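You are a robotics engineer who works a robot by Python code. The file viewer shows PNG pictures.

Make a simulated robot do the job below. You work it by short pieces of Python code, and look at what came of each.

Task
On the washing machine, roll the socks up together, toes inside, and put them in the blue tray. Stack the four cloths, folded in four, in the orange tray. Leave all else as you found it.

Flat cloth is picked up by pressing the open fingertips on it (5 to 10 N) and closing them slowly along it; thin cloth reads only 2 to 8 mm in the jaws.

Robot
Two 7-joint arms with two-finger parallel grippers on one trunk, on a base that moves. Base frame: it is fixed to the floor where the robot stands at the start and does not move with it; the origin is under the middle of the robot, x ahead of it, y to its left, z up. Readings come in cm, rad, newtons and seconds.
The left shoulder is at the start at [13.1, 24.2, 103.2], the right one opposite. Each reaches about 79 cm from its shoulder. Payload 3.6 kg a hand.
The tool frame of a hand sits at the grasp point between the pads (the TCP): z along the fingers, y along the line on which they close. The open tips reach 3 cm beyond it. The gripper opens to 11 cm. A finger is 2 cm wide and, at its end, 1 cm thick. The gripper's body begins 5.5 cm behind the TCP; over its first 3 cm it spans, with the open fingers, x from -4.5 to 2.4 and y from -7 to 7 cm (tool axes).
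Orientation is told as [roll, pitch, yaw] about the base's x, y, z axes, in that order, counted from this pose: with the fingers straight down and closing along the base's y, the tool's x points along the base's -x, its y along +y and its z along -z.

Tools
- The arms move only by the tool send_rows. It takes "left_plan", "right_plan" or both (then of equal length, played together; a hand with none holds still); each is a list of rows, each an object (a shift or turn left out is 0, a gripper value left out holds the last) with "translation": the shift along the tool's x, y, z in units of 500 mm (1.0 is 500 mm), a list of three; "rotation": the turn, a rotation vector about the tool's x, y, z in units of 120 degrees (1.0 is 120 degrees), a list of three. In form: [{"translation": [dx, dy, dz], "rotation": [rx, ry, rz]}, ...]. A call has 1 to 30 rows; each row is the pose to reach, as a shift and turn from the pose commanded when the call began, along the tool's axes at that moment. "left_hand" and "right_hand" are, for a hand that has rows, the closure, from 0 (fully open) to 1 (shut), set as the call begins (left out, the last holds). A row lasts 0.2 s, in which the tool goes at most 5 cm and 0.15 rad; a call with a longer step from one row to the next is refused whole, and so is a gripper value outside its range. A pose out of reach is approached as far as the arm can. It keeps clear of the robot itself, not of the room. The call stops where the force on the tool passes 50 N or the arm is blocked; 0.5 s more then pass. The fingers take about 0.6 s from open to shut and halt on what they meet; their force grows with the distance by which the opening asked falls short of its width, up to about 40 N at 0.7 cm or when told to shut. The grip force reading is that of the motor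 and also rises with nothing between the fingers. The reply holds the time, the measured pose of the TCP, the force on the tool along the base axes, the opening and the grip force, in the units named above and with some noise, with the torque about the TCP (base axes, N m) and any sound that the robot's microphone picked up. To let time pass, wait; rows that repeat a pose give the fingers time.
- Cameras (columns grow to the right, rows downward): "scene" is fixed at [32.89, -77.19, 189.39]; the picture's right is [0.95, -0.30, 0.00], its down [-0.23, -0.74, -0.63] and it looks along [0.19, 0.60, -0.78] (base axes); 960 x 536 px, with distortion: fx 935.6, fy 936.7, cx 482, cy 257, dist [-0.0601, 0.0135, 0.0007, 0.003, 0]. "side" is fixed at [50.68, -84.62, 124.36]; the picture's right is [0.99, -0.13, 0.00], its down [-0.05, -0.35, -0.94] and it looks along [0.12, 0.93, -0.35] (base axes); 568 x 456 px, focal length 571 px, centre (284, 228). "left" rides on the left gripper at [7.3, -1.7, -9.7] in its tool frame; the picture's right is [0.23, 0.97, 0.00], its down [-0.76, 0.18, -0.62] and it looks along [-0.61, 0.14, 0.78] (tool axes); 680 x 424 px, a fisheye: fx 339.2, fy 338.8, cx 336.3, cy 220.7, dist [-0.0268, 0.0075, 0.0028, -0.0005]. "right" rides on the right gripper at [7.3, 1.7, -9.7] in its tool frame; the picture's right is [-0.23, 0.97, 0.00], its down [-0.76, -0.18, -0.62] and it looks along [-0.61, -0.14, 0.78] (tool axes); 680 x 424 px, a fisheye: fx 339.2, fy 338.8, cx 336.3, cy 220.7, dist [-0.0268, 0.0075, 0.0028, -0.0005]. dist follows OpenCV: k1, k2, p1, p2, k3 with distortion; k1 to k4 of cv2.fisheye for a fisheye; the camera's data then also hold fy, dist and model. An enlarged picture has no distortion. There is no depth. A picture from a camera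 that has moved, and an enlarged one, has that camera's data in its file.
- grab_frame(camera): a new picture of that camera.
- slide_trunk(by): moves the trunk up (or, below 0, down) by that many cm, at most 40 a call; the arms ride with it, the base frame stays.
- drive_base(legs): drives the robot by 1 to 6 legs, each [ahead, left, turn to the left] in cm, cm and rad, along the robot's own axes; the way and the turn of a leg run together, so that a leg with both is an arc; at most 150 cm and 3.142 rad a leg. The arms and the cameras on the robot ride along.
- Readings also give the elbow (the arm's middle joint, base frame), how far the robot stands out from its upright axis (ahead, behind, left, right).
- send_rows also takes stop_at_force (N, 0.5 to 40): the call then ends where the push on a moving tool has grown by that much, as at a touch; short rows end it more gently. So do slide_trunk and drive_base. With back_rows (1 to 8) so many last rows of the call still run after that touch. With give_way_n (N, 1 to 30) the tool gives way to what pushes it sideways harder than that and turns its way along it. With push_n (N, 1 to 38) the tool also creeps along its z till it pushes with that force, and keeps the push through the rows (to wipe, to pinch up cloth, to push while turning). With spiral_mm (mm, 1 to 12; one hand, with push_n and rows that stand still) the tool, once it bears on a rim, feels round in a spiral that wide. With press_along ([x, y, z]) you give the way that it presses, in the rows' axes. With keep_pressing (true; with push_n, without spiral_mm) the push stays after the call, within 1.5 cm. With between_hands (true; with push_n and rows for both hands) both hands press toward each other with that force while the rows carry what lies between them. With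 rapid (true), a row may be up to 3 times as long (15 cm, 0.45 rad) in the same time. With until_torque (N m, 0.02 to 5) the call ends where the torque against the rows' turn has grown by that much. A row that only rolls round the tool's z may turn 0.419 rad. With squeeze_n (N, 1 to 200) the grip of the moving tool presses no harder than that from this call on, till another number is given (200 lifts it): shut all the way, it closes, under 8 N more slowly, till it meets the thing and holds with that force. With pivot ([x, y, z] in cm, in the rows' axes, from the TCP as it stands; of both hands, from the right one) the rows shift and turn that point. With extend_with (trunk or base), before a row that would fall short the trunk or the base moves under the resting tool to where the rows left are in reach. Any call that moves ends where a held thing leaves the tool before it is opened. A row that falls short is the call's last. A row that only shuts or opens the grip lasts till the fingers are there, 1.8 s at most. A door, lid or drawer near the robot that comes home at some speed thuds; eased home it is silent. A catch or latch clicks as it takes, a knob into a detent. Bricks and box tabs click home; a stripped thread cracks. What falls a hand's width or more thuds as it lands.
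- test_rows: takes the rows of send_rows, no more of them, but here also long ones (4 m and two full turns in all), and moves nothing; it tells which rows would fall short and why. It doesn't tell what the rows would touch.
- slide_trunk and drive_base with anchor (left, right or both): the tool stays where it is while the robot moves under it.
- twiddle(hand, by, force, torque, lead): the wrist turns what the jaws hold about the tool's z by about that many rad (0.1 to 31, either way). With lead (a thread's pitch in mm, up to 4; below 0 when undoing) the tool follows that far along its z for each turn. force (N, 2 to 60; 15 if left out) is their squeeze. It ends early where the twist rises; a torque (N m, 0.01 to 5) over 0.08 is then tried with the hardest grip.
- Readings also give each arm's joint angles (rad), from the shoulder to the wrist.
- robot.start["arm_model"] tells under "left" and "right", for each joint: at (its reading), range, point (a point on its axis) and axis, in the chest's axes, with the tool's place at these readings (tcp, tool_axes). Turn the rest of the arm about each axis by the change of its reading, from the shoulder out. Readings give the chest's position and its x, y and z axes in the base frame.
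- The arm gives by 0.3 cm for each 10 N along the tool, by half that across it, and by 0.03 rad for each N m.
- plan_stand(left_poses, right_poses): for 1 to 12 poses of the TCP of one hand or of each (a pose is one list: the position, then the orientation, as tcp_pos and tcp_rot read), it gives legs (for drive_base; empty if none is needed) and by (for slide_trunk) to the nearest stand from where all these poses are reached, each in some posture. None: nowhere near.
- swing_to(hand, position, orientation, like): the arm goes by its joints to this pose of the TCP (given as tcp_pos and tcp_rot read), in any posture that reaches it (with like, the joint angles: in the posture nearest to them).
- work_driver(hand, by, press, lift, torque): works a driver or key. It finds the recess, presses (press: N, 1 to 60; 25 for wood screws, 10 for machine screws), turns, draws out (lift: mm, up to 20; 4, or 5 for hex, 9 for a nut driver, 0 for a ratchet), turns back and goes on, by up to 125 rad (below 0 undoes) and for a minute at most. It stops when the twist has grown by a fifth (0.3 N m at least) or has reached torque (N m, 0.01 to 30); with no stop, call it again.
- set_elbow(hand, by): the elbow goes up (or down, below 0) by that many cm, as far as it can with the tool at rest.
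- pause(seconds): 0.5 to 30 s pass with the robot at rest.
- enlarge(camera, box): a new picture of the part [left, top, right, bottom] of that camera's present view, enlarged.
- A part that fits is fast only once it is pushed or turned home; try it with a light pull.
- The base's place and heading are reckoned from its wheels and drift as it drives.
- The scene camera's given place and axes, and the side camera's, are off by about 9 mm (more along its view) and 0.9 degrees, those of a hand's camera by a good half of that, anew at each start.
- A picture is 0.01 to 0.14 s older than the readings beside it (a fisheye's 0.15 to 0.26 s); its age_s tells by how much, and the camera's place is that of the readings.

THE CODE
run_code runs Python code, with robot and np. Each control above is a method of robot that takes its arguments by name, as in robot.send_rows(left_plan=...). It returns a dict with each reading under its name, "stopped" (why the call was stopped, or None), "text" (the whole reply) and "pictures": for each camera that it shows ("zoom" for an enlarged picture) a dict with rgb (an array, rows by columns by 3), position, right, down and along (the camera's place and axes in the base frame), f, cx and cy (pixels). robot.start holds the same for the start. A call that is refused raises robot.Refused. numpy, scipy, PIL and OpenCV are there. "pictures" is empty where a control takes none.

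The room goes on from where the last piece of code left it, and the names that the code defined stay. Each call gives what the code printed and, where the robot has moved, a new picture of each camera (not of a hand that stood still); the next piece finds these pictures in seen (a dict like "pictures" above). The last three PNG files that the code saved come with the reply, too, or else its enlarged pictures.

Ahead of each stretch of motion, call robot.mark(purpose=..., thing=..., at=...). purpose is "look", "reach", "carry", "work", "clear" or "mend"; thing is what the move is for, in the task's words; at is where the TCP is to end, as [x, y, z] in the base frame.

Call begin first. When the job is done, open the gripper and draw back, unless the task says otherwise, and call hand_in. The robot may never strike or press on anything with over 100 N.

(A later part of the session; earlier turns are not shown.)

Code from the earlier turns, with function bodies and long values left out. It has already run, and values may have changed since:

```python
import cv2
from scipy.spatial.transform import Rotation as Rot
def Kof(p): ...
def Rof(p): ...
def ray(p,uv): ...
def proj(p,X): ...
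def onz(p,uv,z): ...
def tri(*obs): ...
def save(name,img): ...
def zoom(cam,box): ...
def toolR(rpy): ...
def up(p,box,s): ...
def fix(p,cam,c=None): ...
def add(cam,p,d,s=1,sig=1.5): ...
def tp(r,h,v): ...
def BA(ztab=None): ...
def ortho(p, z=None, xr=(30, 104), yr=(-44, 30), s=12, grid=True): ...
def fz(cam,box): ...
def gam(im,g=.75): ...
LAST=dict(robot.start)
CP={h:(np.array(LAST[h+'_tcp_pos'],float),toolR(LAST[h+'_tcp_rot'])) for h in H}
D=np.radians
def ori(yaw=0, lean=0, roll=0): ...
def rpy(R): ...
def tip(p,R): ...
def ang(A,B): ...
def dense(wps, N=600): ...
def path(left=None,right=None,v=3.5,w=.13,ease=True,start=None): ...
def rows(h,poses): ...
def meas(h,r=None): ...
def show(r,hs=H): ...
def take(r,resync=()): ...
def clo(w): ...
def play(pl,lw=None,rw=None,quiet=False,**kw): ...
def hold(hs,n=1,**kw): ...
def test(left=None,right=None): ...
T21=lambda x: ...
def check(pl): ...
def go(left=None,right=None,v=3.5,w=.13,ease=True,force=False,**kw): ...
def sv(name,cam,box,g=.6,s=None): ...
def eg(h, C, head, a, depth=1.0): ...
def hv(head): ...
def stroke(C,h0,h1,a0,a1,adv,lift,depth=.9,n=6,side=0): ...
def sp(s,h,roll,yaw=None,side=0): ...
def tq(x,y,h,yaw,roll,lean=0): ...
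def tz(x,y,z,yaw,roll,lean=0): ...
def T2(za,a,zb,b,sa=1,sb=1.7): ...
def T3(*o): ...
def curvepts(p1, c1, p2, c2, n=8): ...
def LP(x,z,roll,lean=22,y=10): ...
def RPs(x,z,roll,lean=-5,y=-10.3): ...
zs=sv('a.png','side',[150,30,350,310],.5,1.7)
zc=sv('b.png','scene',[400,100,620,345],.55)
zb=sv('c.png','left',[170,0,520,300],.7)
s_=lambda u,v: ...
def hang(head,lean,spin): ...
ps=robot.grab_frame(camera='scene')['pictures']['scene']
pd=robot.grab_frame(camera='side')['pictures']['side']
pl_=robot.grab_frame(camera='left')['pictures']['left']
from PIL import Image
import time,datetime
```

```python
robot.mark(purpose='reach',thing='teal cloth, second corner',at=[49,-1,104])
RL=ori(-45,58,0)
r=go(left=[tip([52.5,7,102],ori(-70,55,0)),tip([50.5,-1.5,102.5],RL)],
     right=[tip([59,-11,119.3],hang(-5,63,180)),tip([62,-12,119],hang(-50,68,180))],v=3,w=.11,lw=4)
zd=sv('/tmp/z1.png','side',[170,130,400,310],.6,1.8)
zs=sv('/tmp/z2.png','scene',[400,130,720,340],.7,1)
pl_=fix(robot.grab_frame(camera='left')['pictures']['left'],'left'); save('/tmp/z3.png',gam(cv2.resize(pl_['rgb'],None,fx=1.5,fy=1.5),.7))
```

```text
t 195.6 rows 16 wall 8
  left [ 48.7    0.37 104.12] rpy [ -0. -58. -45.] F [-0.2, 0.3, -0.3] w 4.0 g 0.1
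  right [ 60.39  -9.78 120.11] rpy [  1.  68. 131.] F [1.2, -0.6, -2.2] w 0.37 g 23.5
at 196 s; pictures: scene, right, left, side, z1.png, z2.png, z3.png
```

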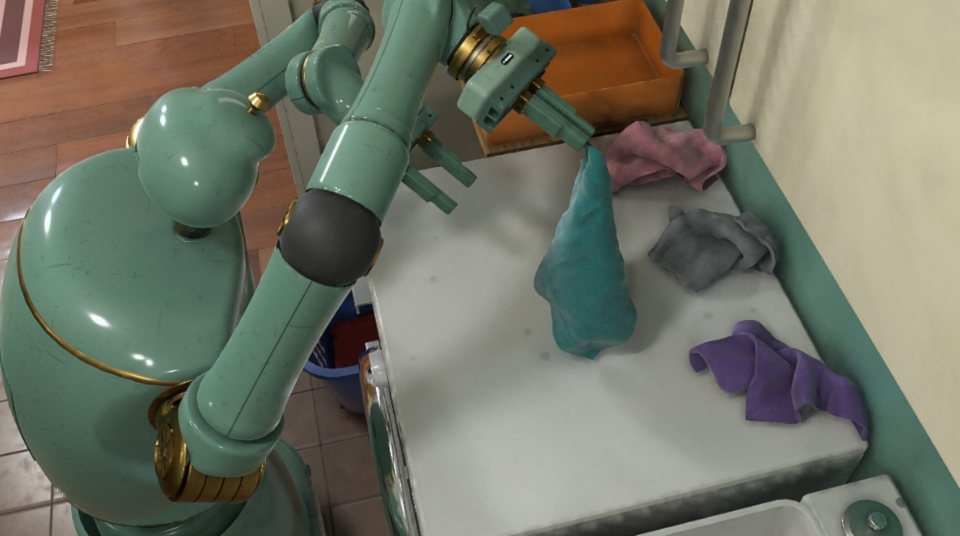

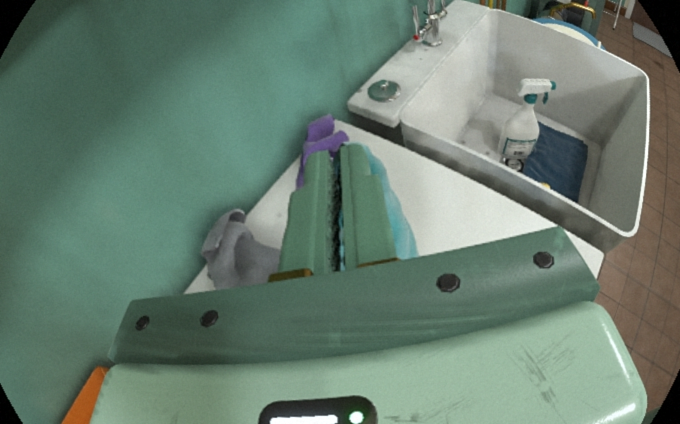

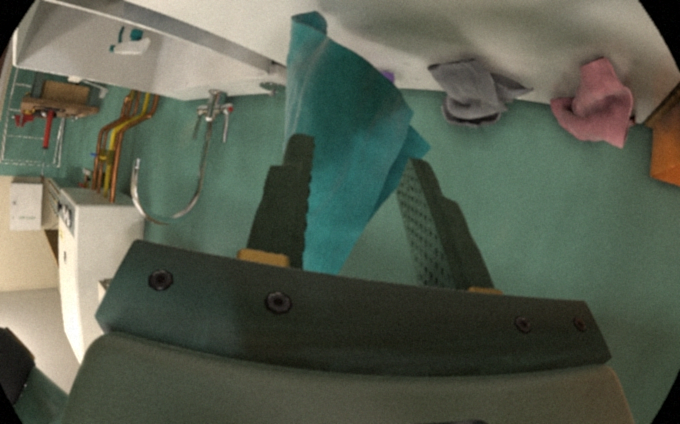

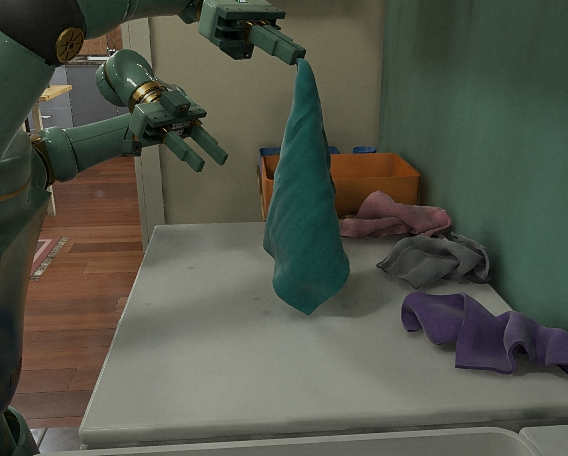

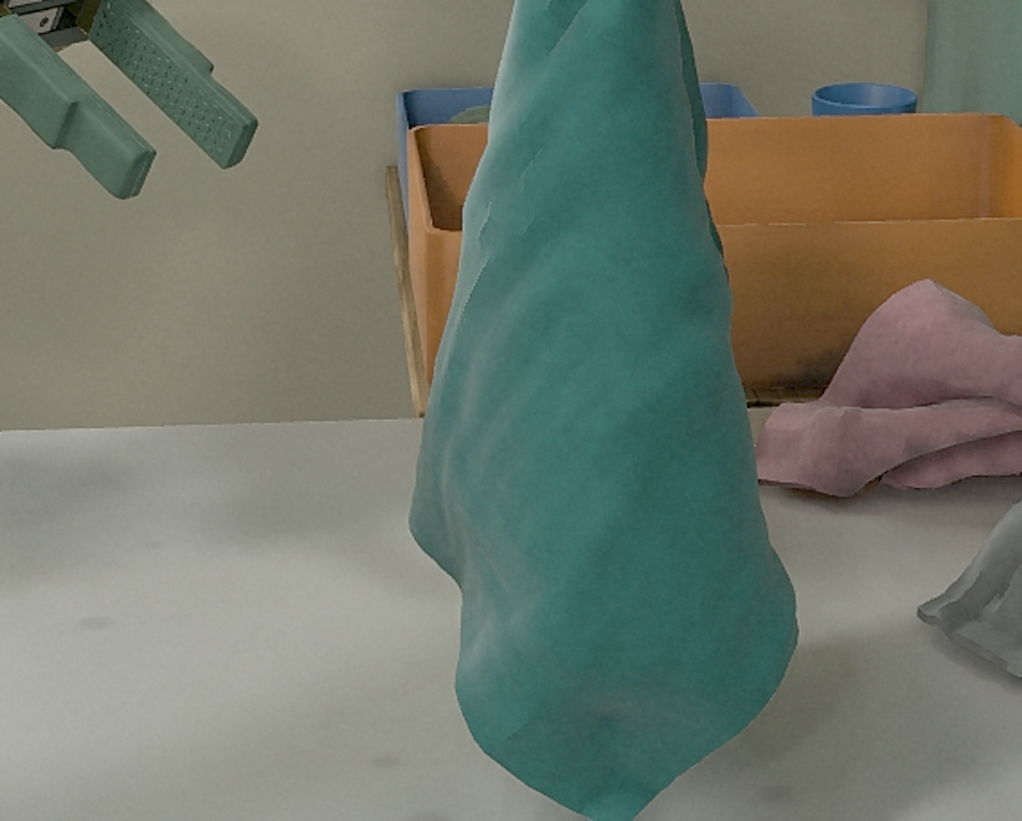

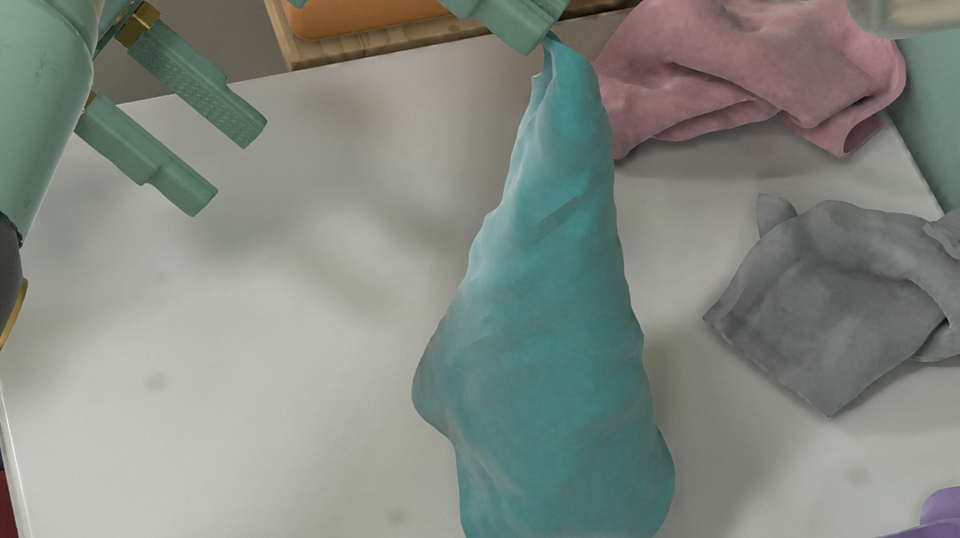

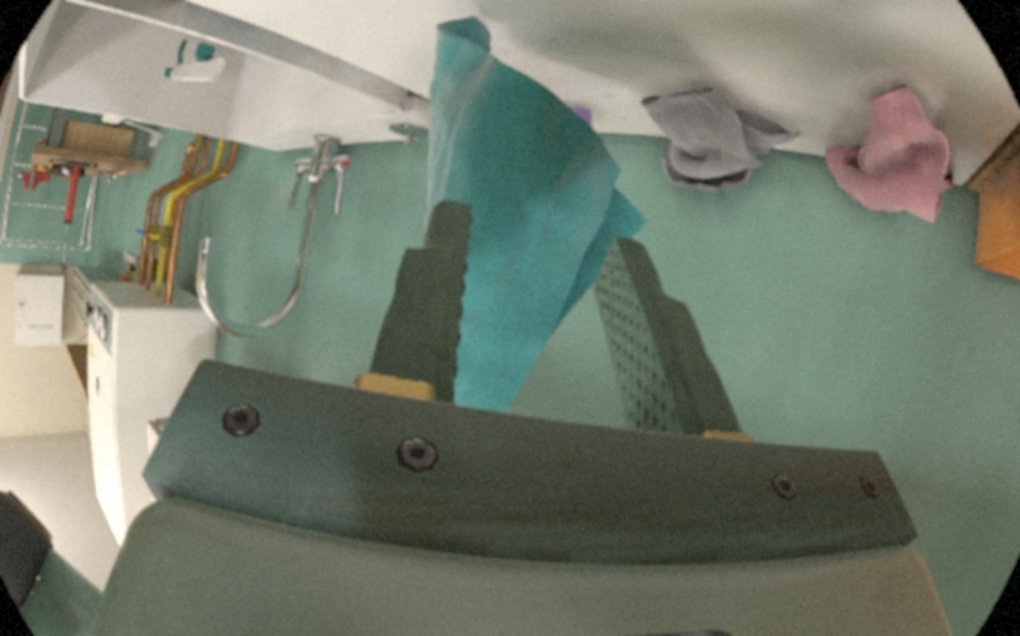

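```python
r=robot.pause(seconds=1); take(r); show(r)
zd=sv('/tmp/z1.png','side',[170,30,450,330],.6,1.8)
zs=sv('/tmp/z2.png','scene',[400,110,760,380],.7,1)
pl_=fix(robot.grab_frame(camera='left')['pictures']['left'],'left'); save('/tmp/z3.png',gam(cv2.resize(pl_['rgb'],None,fx=1.5,fy=1.5),.7))
```

```text
left [ 48.72   0.42 104.11] rpy [ -0. -58. -45.] F [0.1, 0.2, -0.2] w 4.0 g 0.1
  right [ 60.4   -9.75 120.11] rpy [  1.  68. 131.] F [1.4, -0.6, -2.4] w 0.37 g 22.9
at 197 s; pictures: scene, side, z1.png, z2.png, z3.png
```

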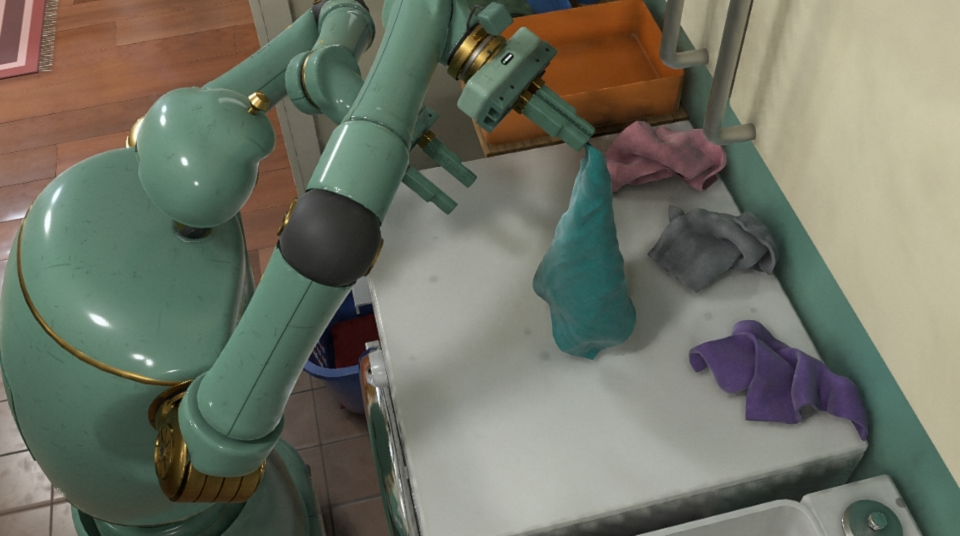

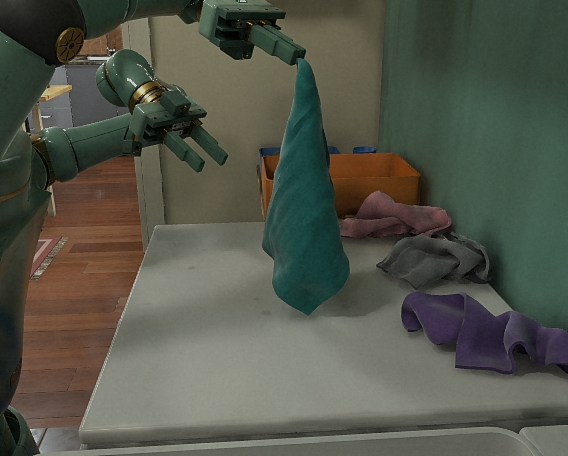

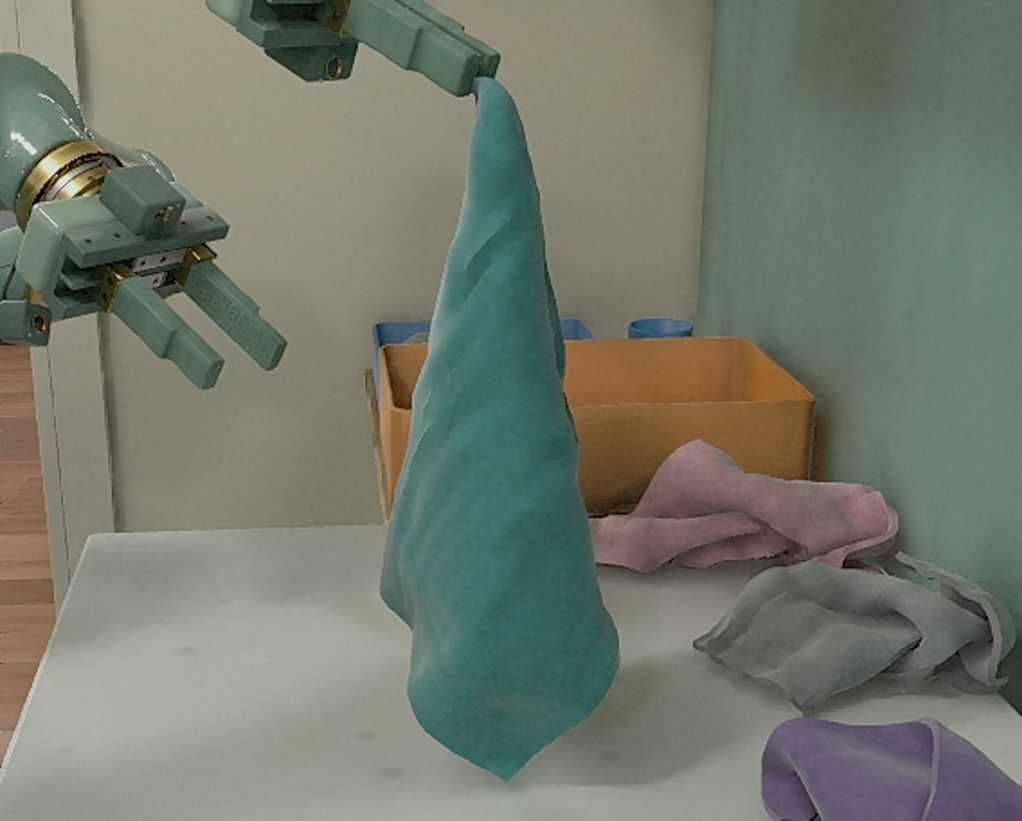

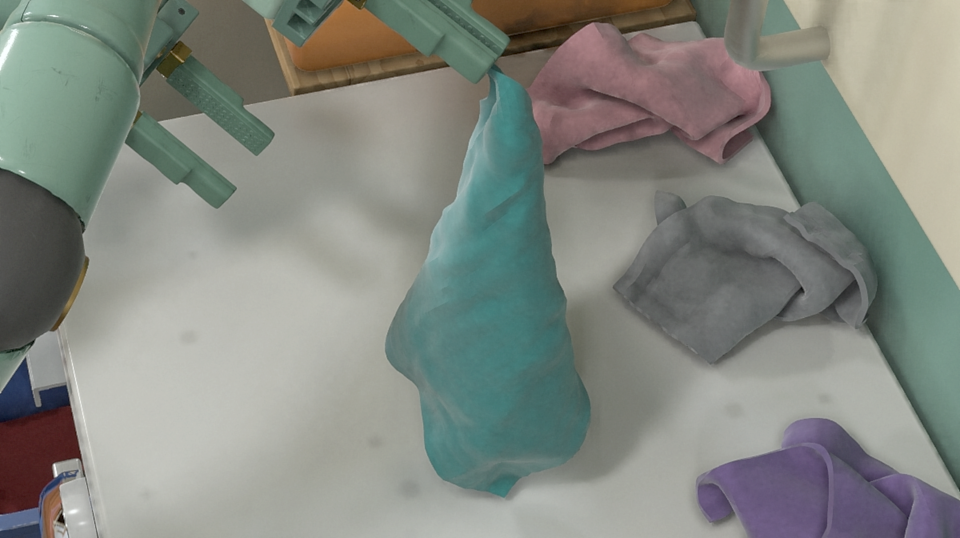

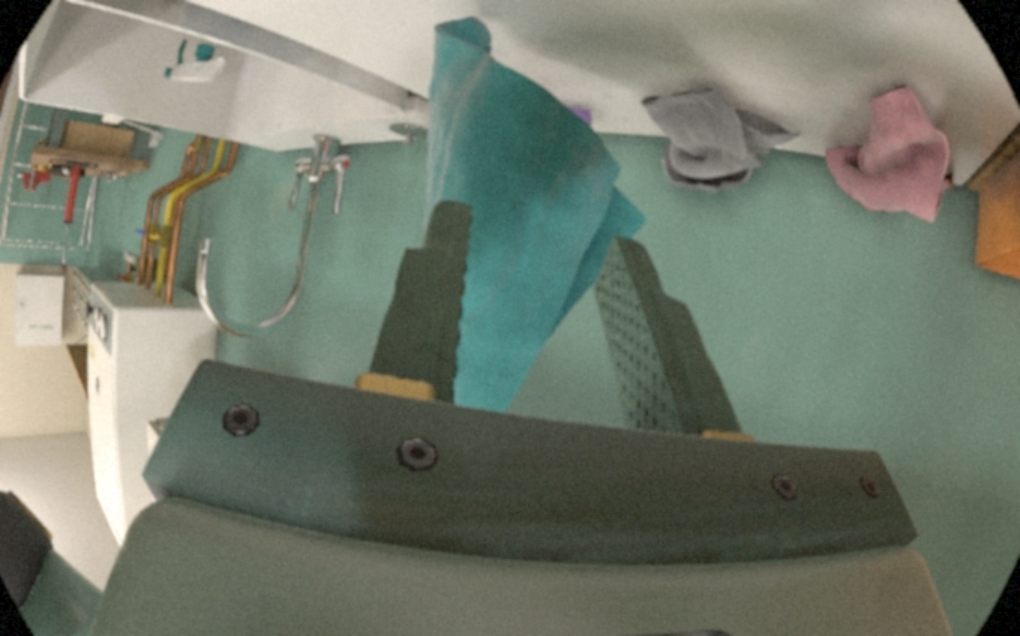

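```python
pL1=pl_
Hd=np.array(CP['right'][0])+3*CP['right'][1][:,2]; print(Hd)
for uv in [(618/1.5,170/1.5),(645/1.5,222/1.5)]:
    for z in [93,94,95,96,97,98,99]:
        p=onz(pL1,uv,z); print(np.round(uv),p.round(1),np.linalg.norm(p-Hd).round(1), proj(zd,p).round()*1.8)
print(T3((zd,(508/1.8,781/1.8)),(zs,(503,497))))
zl=robot.enlarge(camera='left',box=[330,50,470,200])['pictures']['zoom']; save('/tmp/z1.png',gam(cv2.resize(zl['rgb'],None,fx=1.5,fy=1.5),.7))
```

```text
[ 62. -12. 119.]
[412. 113.] [[ 75.5 -12.8  93. ]] 29.3 [[739.8 585. ]]
[412. 113.] [[ 71.9 -10.9  94. ]] 26.9 [[664.2 556.2]]
[412. 113.] [[68.4 -8.9 95. ]] 25.0 [[590.4 529.2]]
[412. 113.] [[64.8 -7.  96. ]] 23.7 [[518.4 502.2]]
[412. 113.] [[61.3 -5.1 97. ]] 23.1 [[448.2 475.2]]
[412. 113.] [[57.8 -3.1 98. ]] 23.2 [[379.8 450. ]]
[412. 113.] [[54.2 -1.2 99. ]] 24.1 [[313.2 424.8]]
[430. 148.] [[ 99.8 -20.8  93. ]] 46.7 [[1270.8  621. ]]
[430. 148.] [[ 93.9 -18.1  94. ]] 41.0 [[1130.4  586.8]]
[430. 148.] [[ 88.  -15.3  95. ]] 35.5 [[995.4 554.4]]
[430. 148.] [[ 82.1 -12.6  96. ]] 30.5 [[865.8 522. ]]
[430. 148.] [[76.2 -9.9 97. ]] 26.2 [[739.8 493.2]]
[430. 148.] [[70.3 -7.2 98. ]] 23.1 [[619.2 462.6]]
[430. 148.] [[64.4 -4.5 99. ]] 21.5 [[502.2 435.6]]
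(array([ 62.44, -18.35,  85.55]), array([0.02, 0.02]))
at 197 s; pictures: z1.png
```

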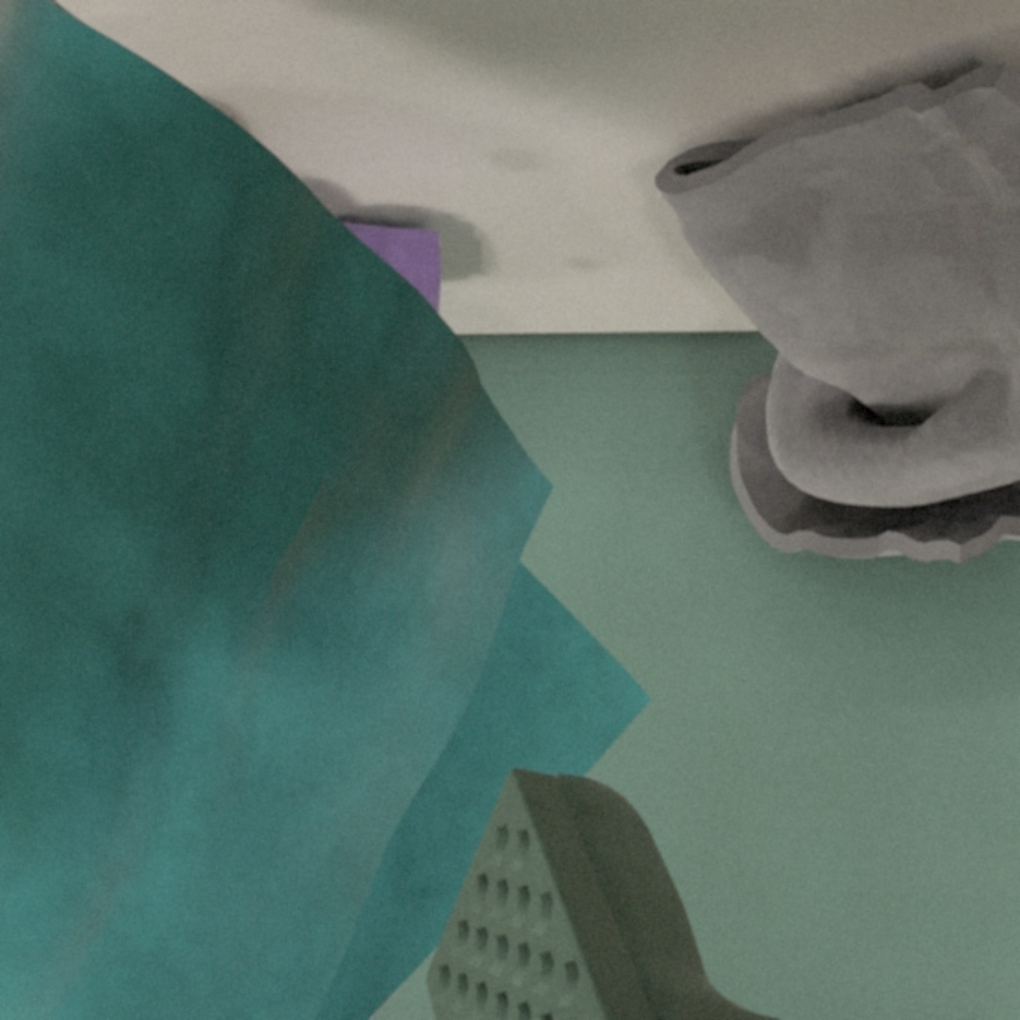

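```python
robot.mark(purpose='reach',thing='teal cloth, second corner',at=[63,5,103])
r=go(left=[tip([56,2.5,102],ori(-68,58,0)),tip([63,2.5,101.5],ori(-90,58,0))],v=3.5,w=.13)
pL2=fix(robot.grab_frame(camera='left')['pictures']['left'],'left'); save('/tmp/z3.png',gam(cv2.resize(pL2['rgb'],None,fx=1.5,fy=1.5),.7))
zL2=fz('left',[230,10,430,210]); save('/tmp/z1.png',gam(cv2.resize(zL2['rgb'],None,fx=1.5,fy=1.5),.7))
```

```text
t 199.3 rows 8 wall 5
  left [ 63.06   5.13 103.11] rpy [  0. -58. -91.] F [-0.1, -0.1, -0.5] w 4.0 g 0.0
at 199 s; pictures: scene, left, side, z3.png, z1.png
```

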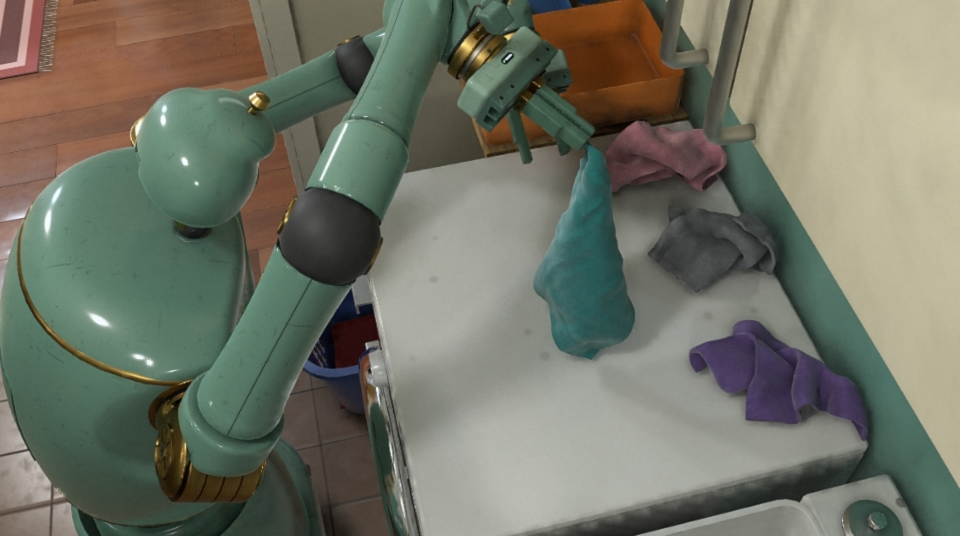

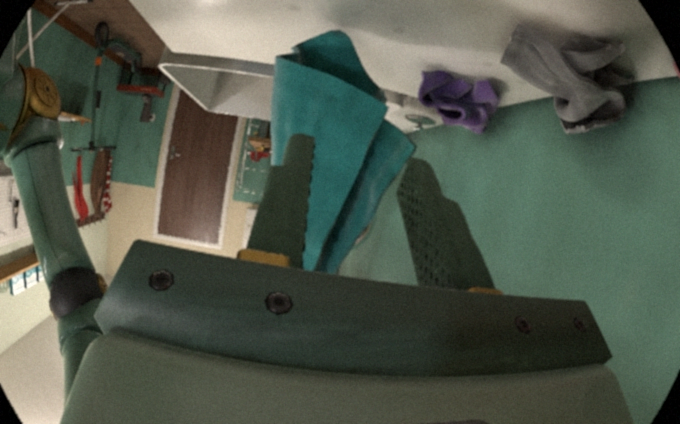

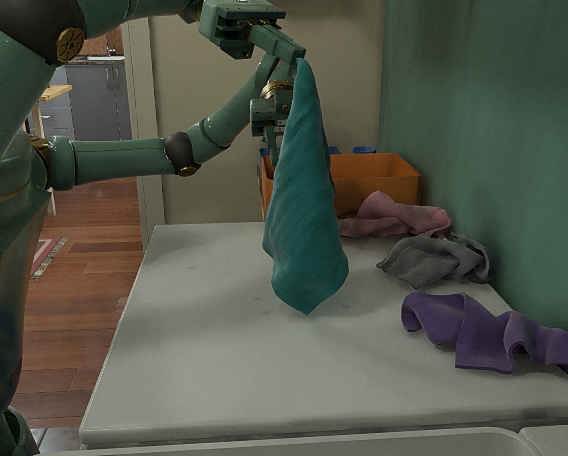

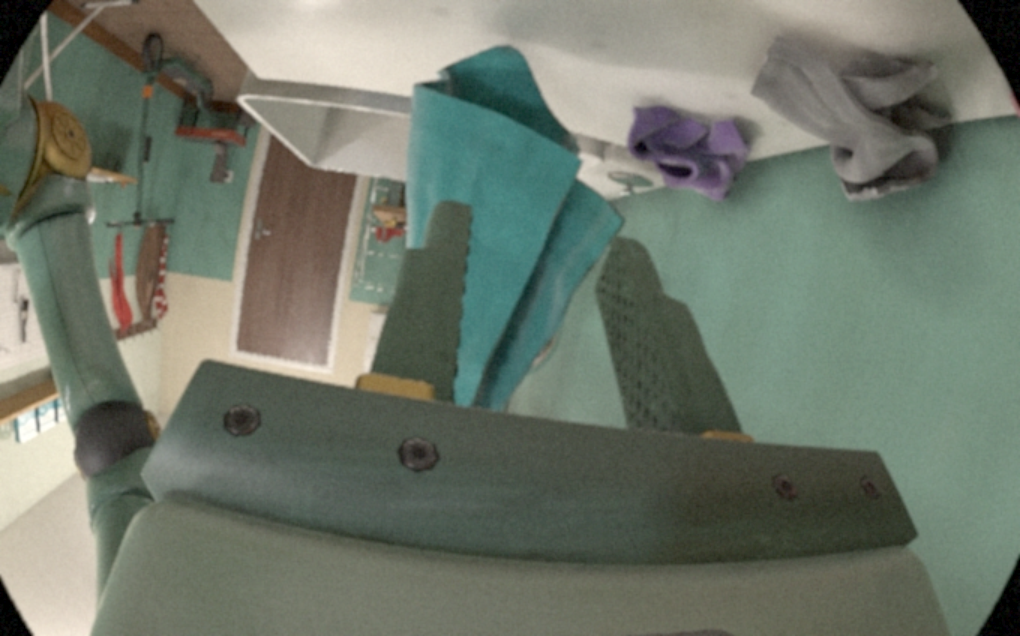

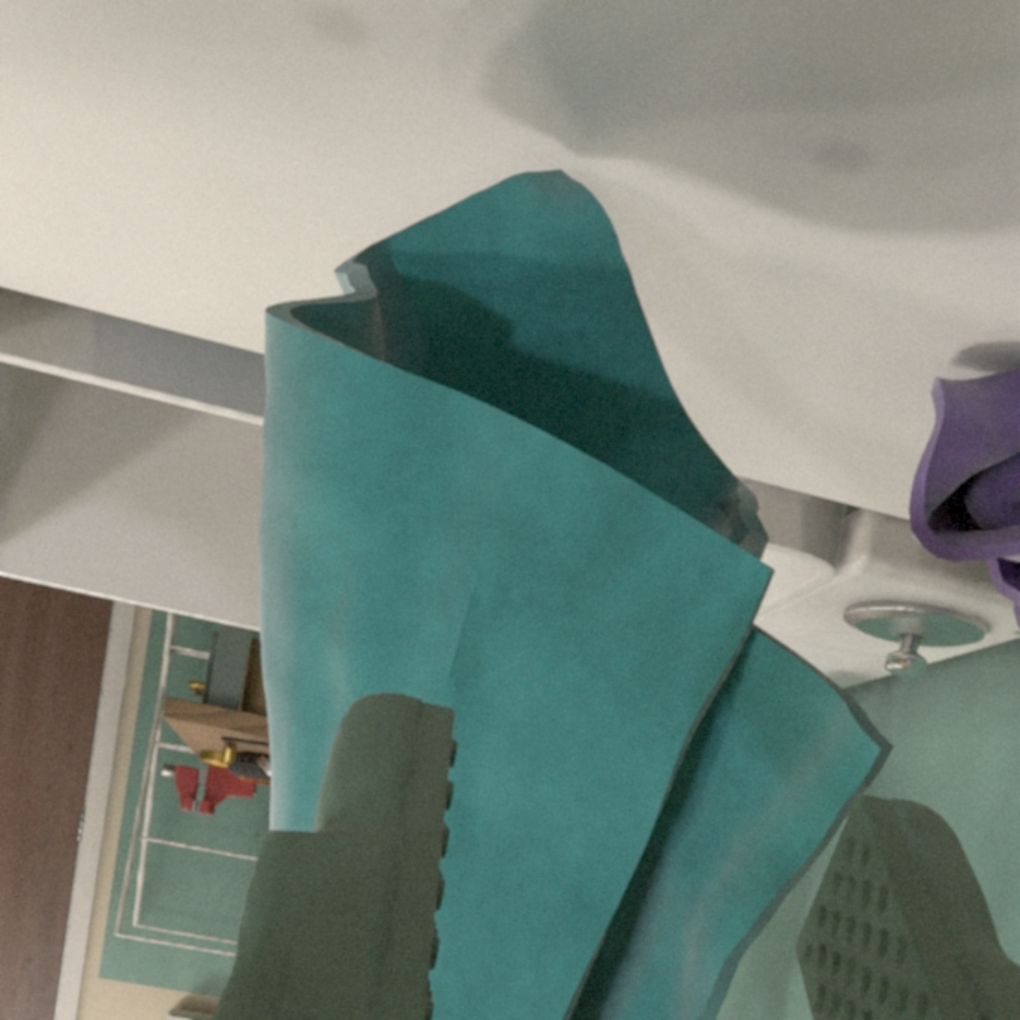

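```python
zL1=fix(zl,'left')
c2,e2=tri((zL1,(552/1.5,486/1.5)),(zL2,(773/1.5,570/1.5))); print('near flap corner',c2,e2,np.linalg.norm(c2-Hd))
c1,e1=tri((zL1,(649/1.5,698/1.5)),(zL2,(890/1.5,746/1.5))); print('far flap corner',c1,e1,np.linalg.norm(c1-Hd))
def epi(pA,uvA,pB,polyB):
    # point on the ray of A whose image in B lies on the polyline
    d=ray(pA,uvA)[0];o=np.array(pA['position']); ts=np.linspace(5,45,2000); X=o+ts[:,None]*d; U=proj(pB,X)
    P=np.array(polyB,float); Q=np.concatenate([np.linspace(a,b,60) for a,b in zip(P[:-1],P[1:])])
    dd=np.min(np.linalg.norm(U[:,None]-Q[None],axis=2),axis=1); i=np.nanargmin(dd); return X[i].round(1),round(dd[i],1)
s=1/1.5
print('far flap lower edge'); 
for uv in [(840,685),(790,648),(755,628)]: print(epi(zL2,np.array(uv)*s,zL1,np.array([(649,698),(520,563),(400,440)])*s))
print('far flap upper edge')
for uv in [(830,835),(760,925),(720,1010)]: print(epi(zL2,np.array(uv)*s,zL1,np.array([(649,698),(588,775),(440,950),(368,1019)])*s))
print('near flap lower edge')
for uv in [(700,520),(600,460),(450,385),(270,310)]: print(epi(zL2,np.array(uv)*s,zL1,np.array([(552,486),(485,392),(455,335),(340,220),(215,105),(55,5)])*s))
print('near flap upper edge')
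for uv in [(700,720),(650,830),(570,1015)]: print(epi(zL2,np.array(uv)*s,zL1,np.array([(552,486),(520,563),(470,700),(400,830),(320,1015)])*s))
```

```text
near flap corner [66.11 -7.5  95.74] [0.23 0.23] 24.049382031701818
far flap corner [68.39 -6.19 98.4 ] [0.24 0.24] 22.334589360543784
far flap lower edge
(array([67.4, -6.5, 97.8]), np.float64(0.5))
(array([66.6, -7. , 97.3]), np.float64(0.3))
(array([66. , -7.2, 97. ]), np.float64(0.3))
far flap upper edge
(array([ 68. ,  -7.1, 100.2]), np.float64(1.1))
(array([ 67.3,  -7.8, 101.9]), np.float64(0.5))
(array([ 67.2,  -8.9, 103.6]), np.float64(0.2))
near flap lower edge
(array([64.7, -7.1, 95.6]), np.float64(0.4))
(array([62.8, -7.2, 95. ]), np.float64(0.1))
(array([60.2, -7.6, 94.2]), np.float64(0.3))
(array([56.9, -9. , 93.3]), np.float64(0.2))
near flap upper edge
(array([65.4, -7.6, 98.7]), np.float64(0.2))
(array([ 65. ,  -8. , 100.7]), np.float64(0.3))
(array([ 64.3,  -8.5, 104.2]), np.float64(3.6))
at 199 s; pictures: none, as the robot has not moved
```

```python
a=sv('/tmp/z1.png','side',[270,35,345,110],.6,1.8)
b=sv('/tmp/z2.png','scene',[550,120,640,200],.7,1)
c=fz('right',[290,120,410,290]); save('/tmp/z3.png',gam(cv2.resize(c['rgb'],None,fx=1.5,fy=1.5),.7))
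```

```text
at 199 s; pictures: z1.png, z2.png, z3.png
```

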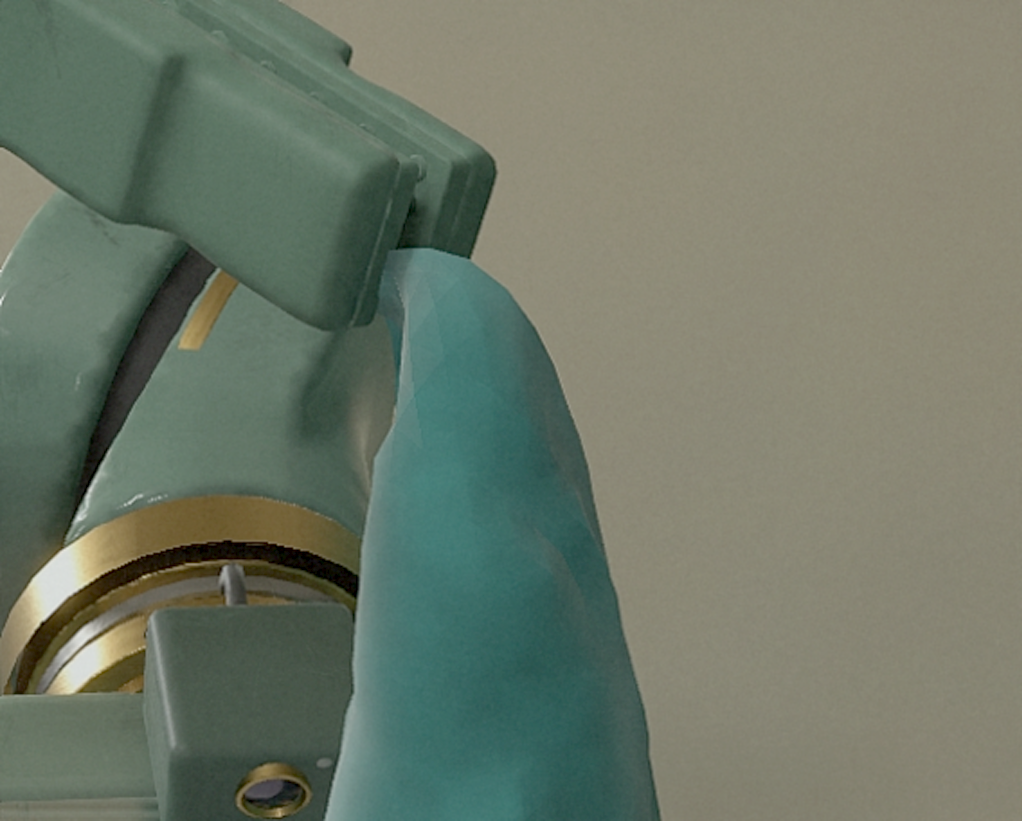

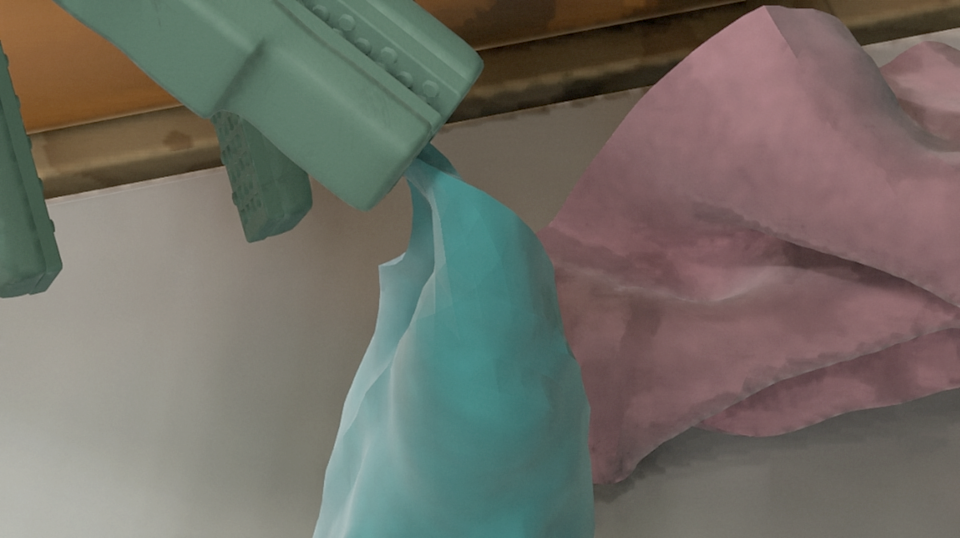

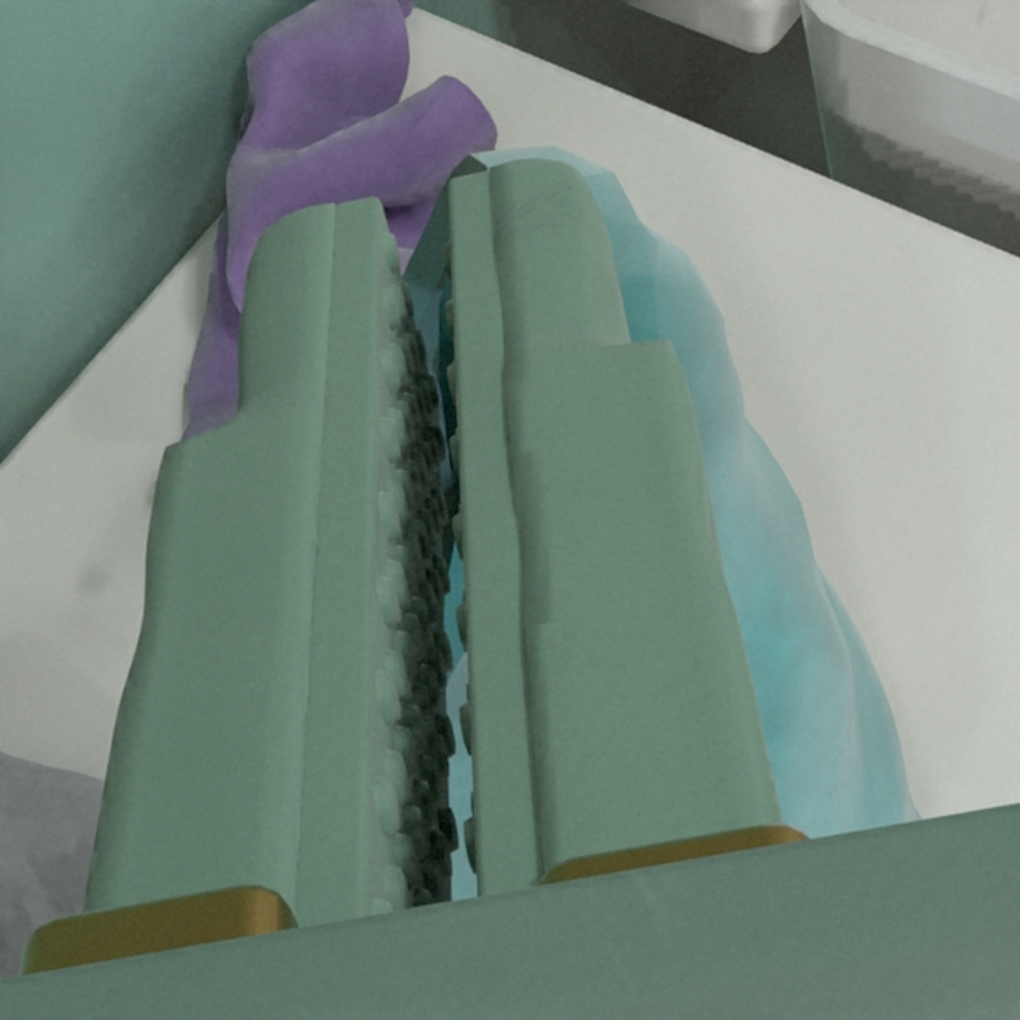

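```python
robot.mark(purpose='reach',thing='teal cloth, second corner',at=[56.5,8.5,104])
r=go(left=[tip([56,6,102.5],ori(-105,58,0))],right=[tip([55,-10,120.3],hang(10,68,180))],v=2,w=.09)
zd=sv('/tmp/z1.png','side',[150,30,400,310],.6,1.8)
zs=sv('/tmp/z2.png','scene',[380,110,700,360],.7,1)
zL3=fz('left',[230,10,450,230]); save('/tmp/z3.png',gam(cv2.resize(zL3['rgb'],None,fx=1.5,fy=1.5),.7))
```

```text
t 202.3 rows 13 wall 7
  left [ 56.75   8.52 104.05] rpy [   0.  -58. -105.] F [0.4, -0.5, -0.4] w 4.0 g 0.1
  right [ 52.41 -10.41 121.47] rpy [   1.   68. -169.] F [1.6, -0.5, -0.5] w 0.31 g 23.3
at 204 s; pictures: scene, right, left, side, z1.png, z2.png, z3.png
```

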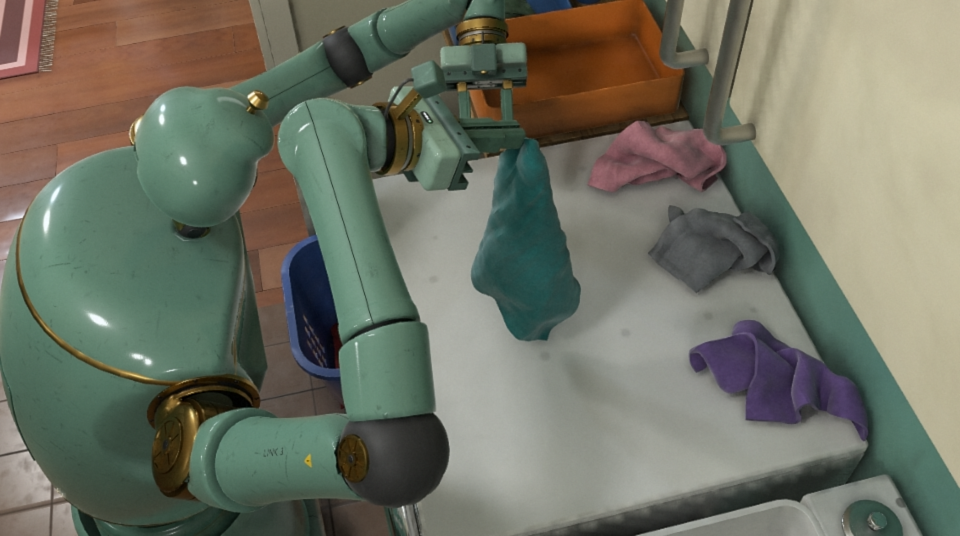

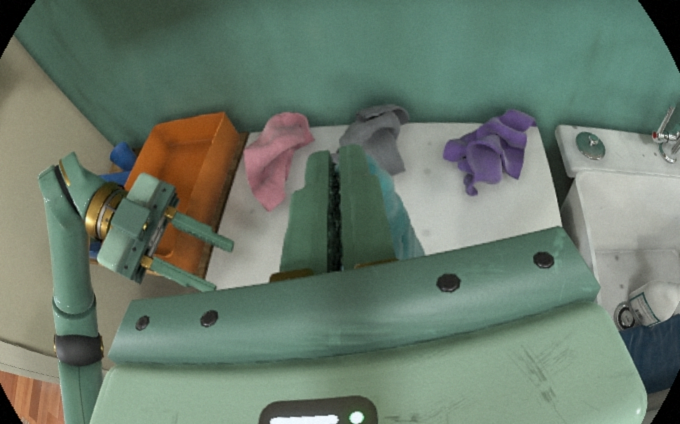

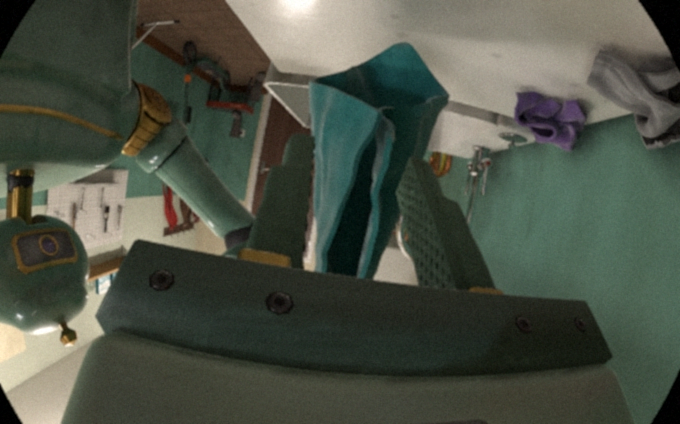

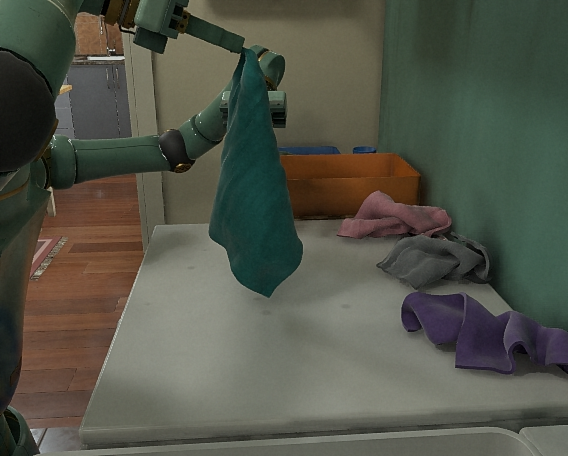

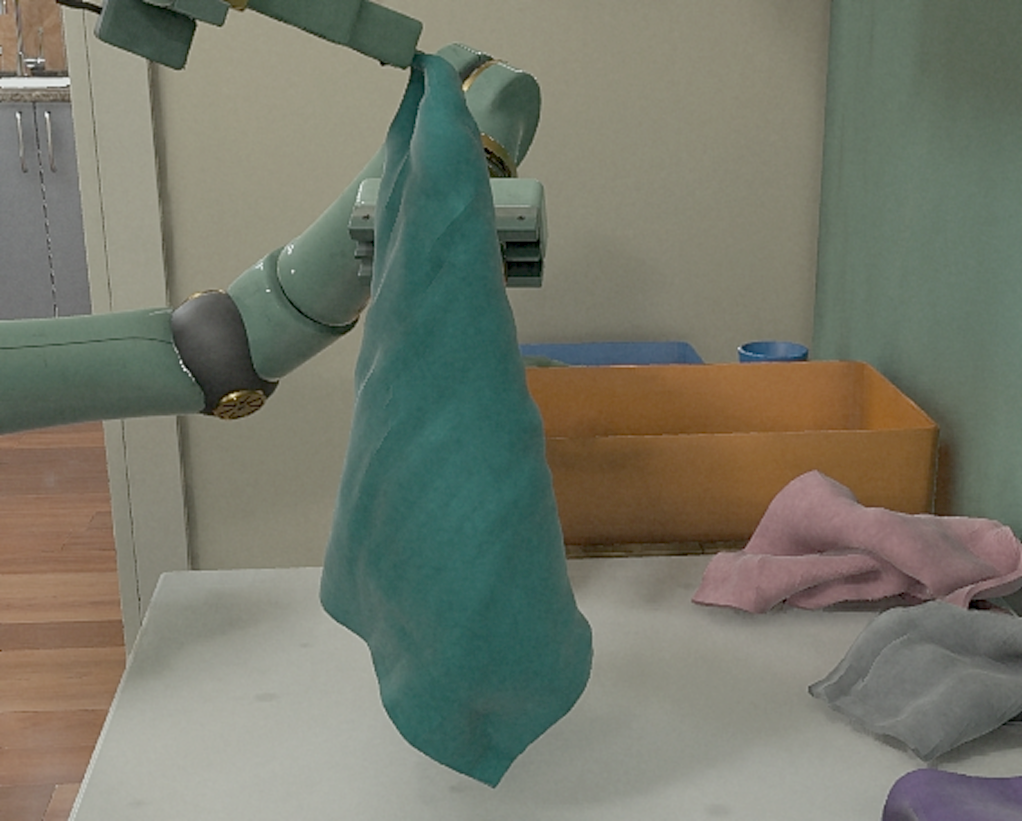

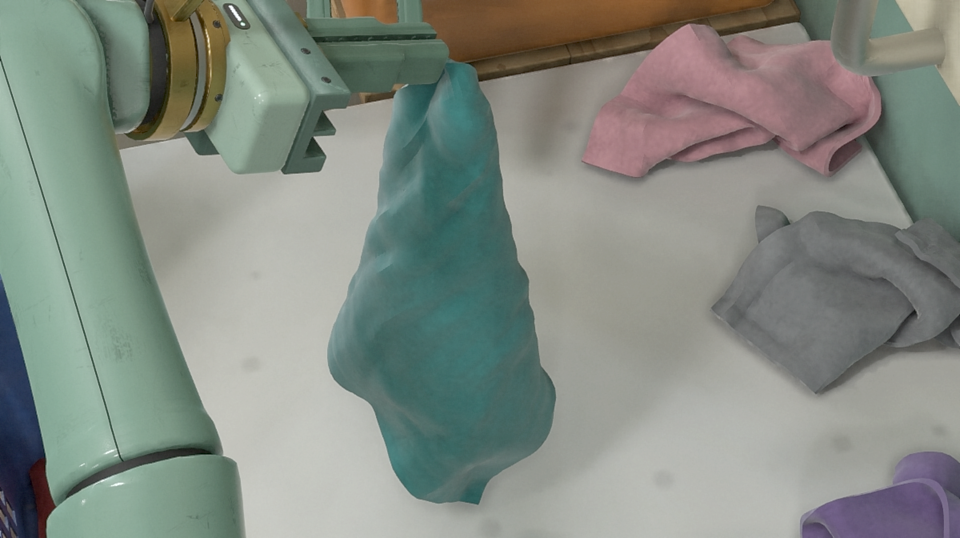

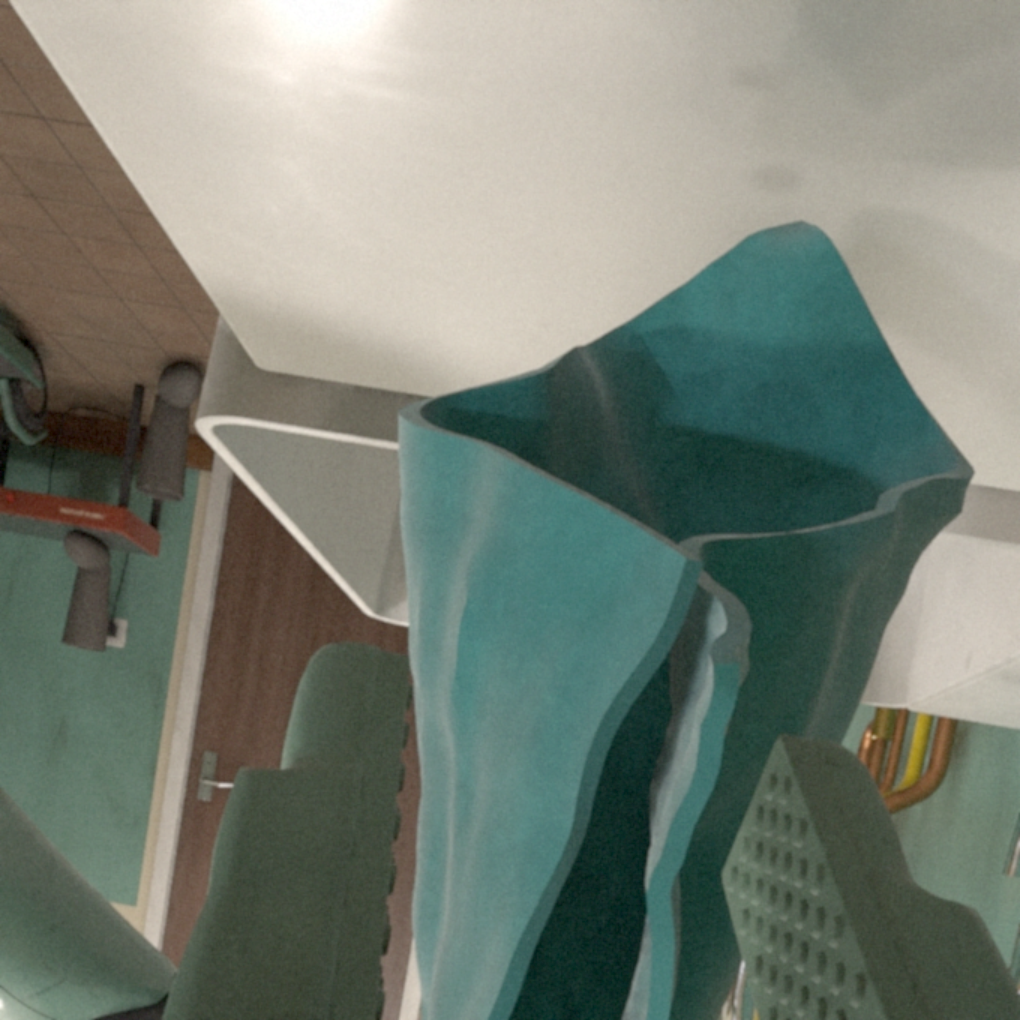

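```python
Hd=np.array(CP['right'][0])+3*CP['right'][1][:,2]; print(Hd, zL3['position'])
for nm,uv,zs_ in [('far',(733,665),[99.2,99.5,99.8,100.1]),('near',(693,565),[96.6,97,97.4]),('far lower bend',(690,545),[95,96,97]),('far upper',(660,890),[103,104,105,106])]:
    for z in zs_:
        p=onz(zL3,np.array(uv)/1.5,z)[0]; print(nm,p.round(1),np.linalg.norm(p-Hd).round(1),'horiz',np.linalg.norm((p-Hd)[:2]).round(1))
print(np.linalg.norm((c1-[62,-12,119])[:2]),np.linalg.norm((c2-[62,-12,119])[:2]))
```

```text
[ 55.  -10.  120.3] [ 57.62  20.5  103.28]
far [57.6 -5.3 99.2] 21.8 horiz 5.4
far [57.6 -3.4 99.5] 22.0 horiz 7.1
far [57.6 -1.5 99.8] 22.4 horiz 8.9
far [ 57.6   0.4 100.1] 22.9 horiz 10.7
near [56.3 -9.2 96.6] 23.7 horiz 1.5
near [56.4 -7.4 97. ] 23.5 horiz 3.0
near [56.4 -5.6 97.4] 23.4 horiz 4.6
far lower bend [ 55.9 -14.1  95. ] 25.6 horiz 4.2
far lower bend [56.1 -9.9 96. ] 24.3 horiz 1.1
far lower bend [56.3 -5.7 97. ] 23.7 horiz 4.4
far upper [ 57.9  36.2 103. ] 49.4 horiz 46.3
far upper [ 56.9 -19.9 104. ] 19.2 horiz 10.1
far upper [ 55.8 -76.  105. ] 67.7 horiz 66.0
far upper [  54.8 -132.   106. ] 122.9 horiz 122.0
8.632663475668867 6.092526442539769
at 204 s; pictures: none, as the robot has not moved
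```

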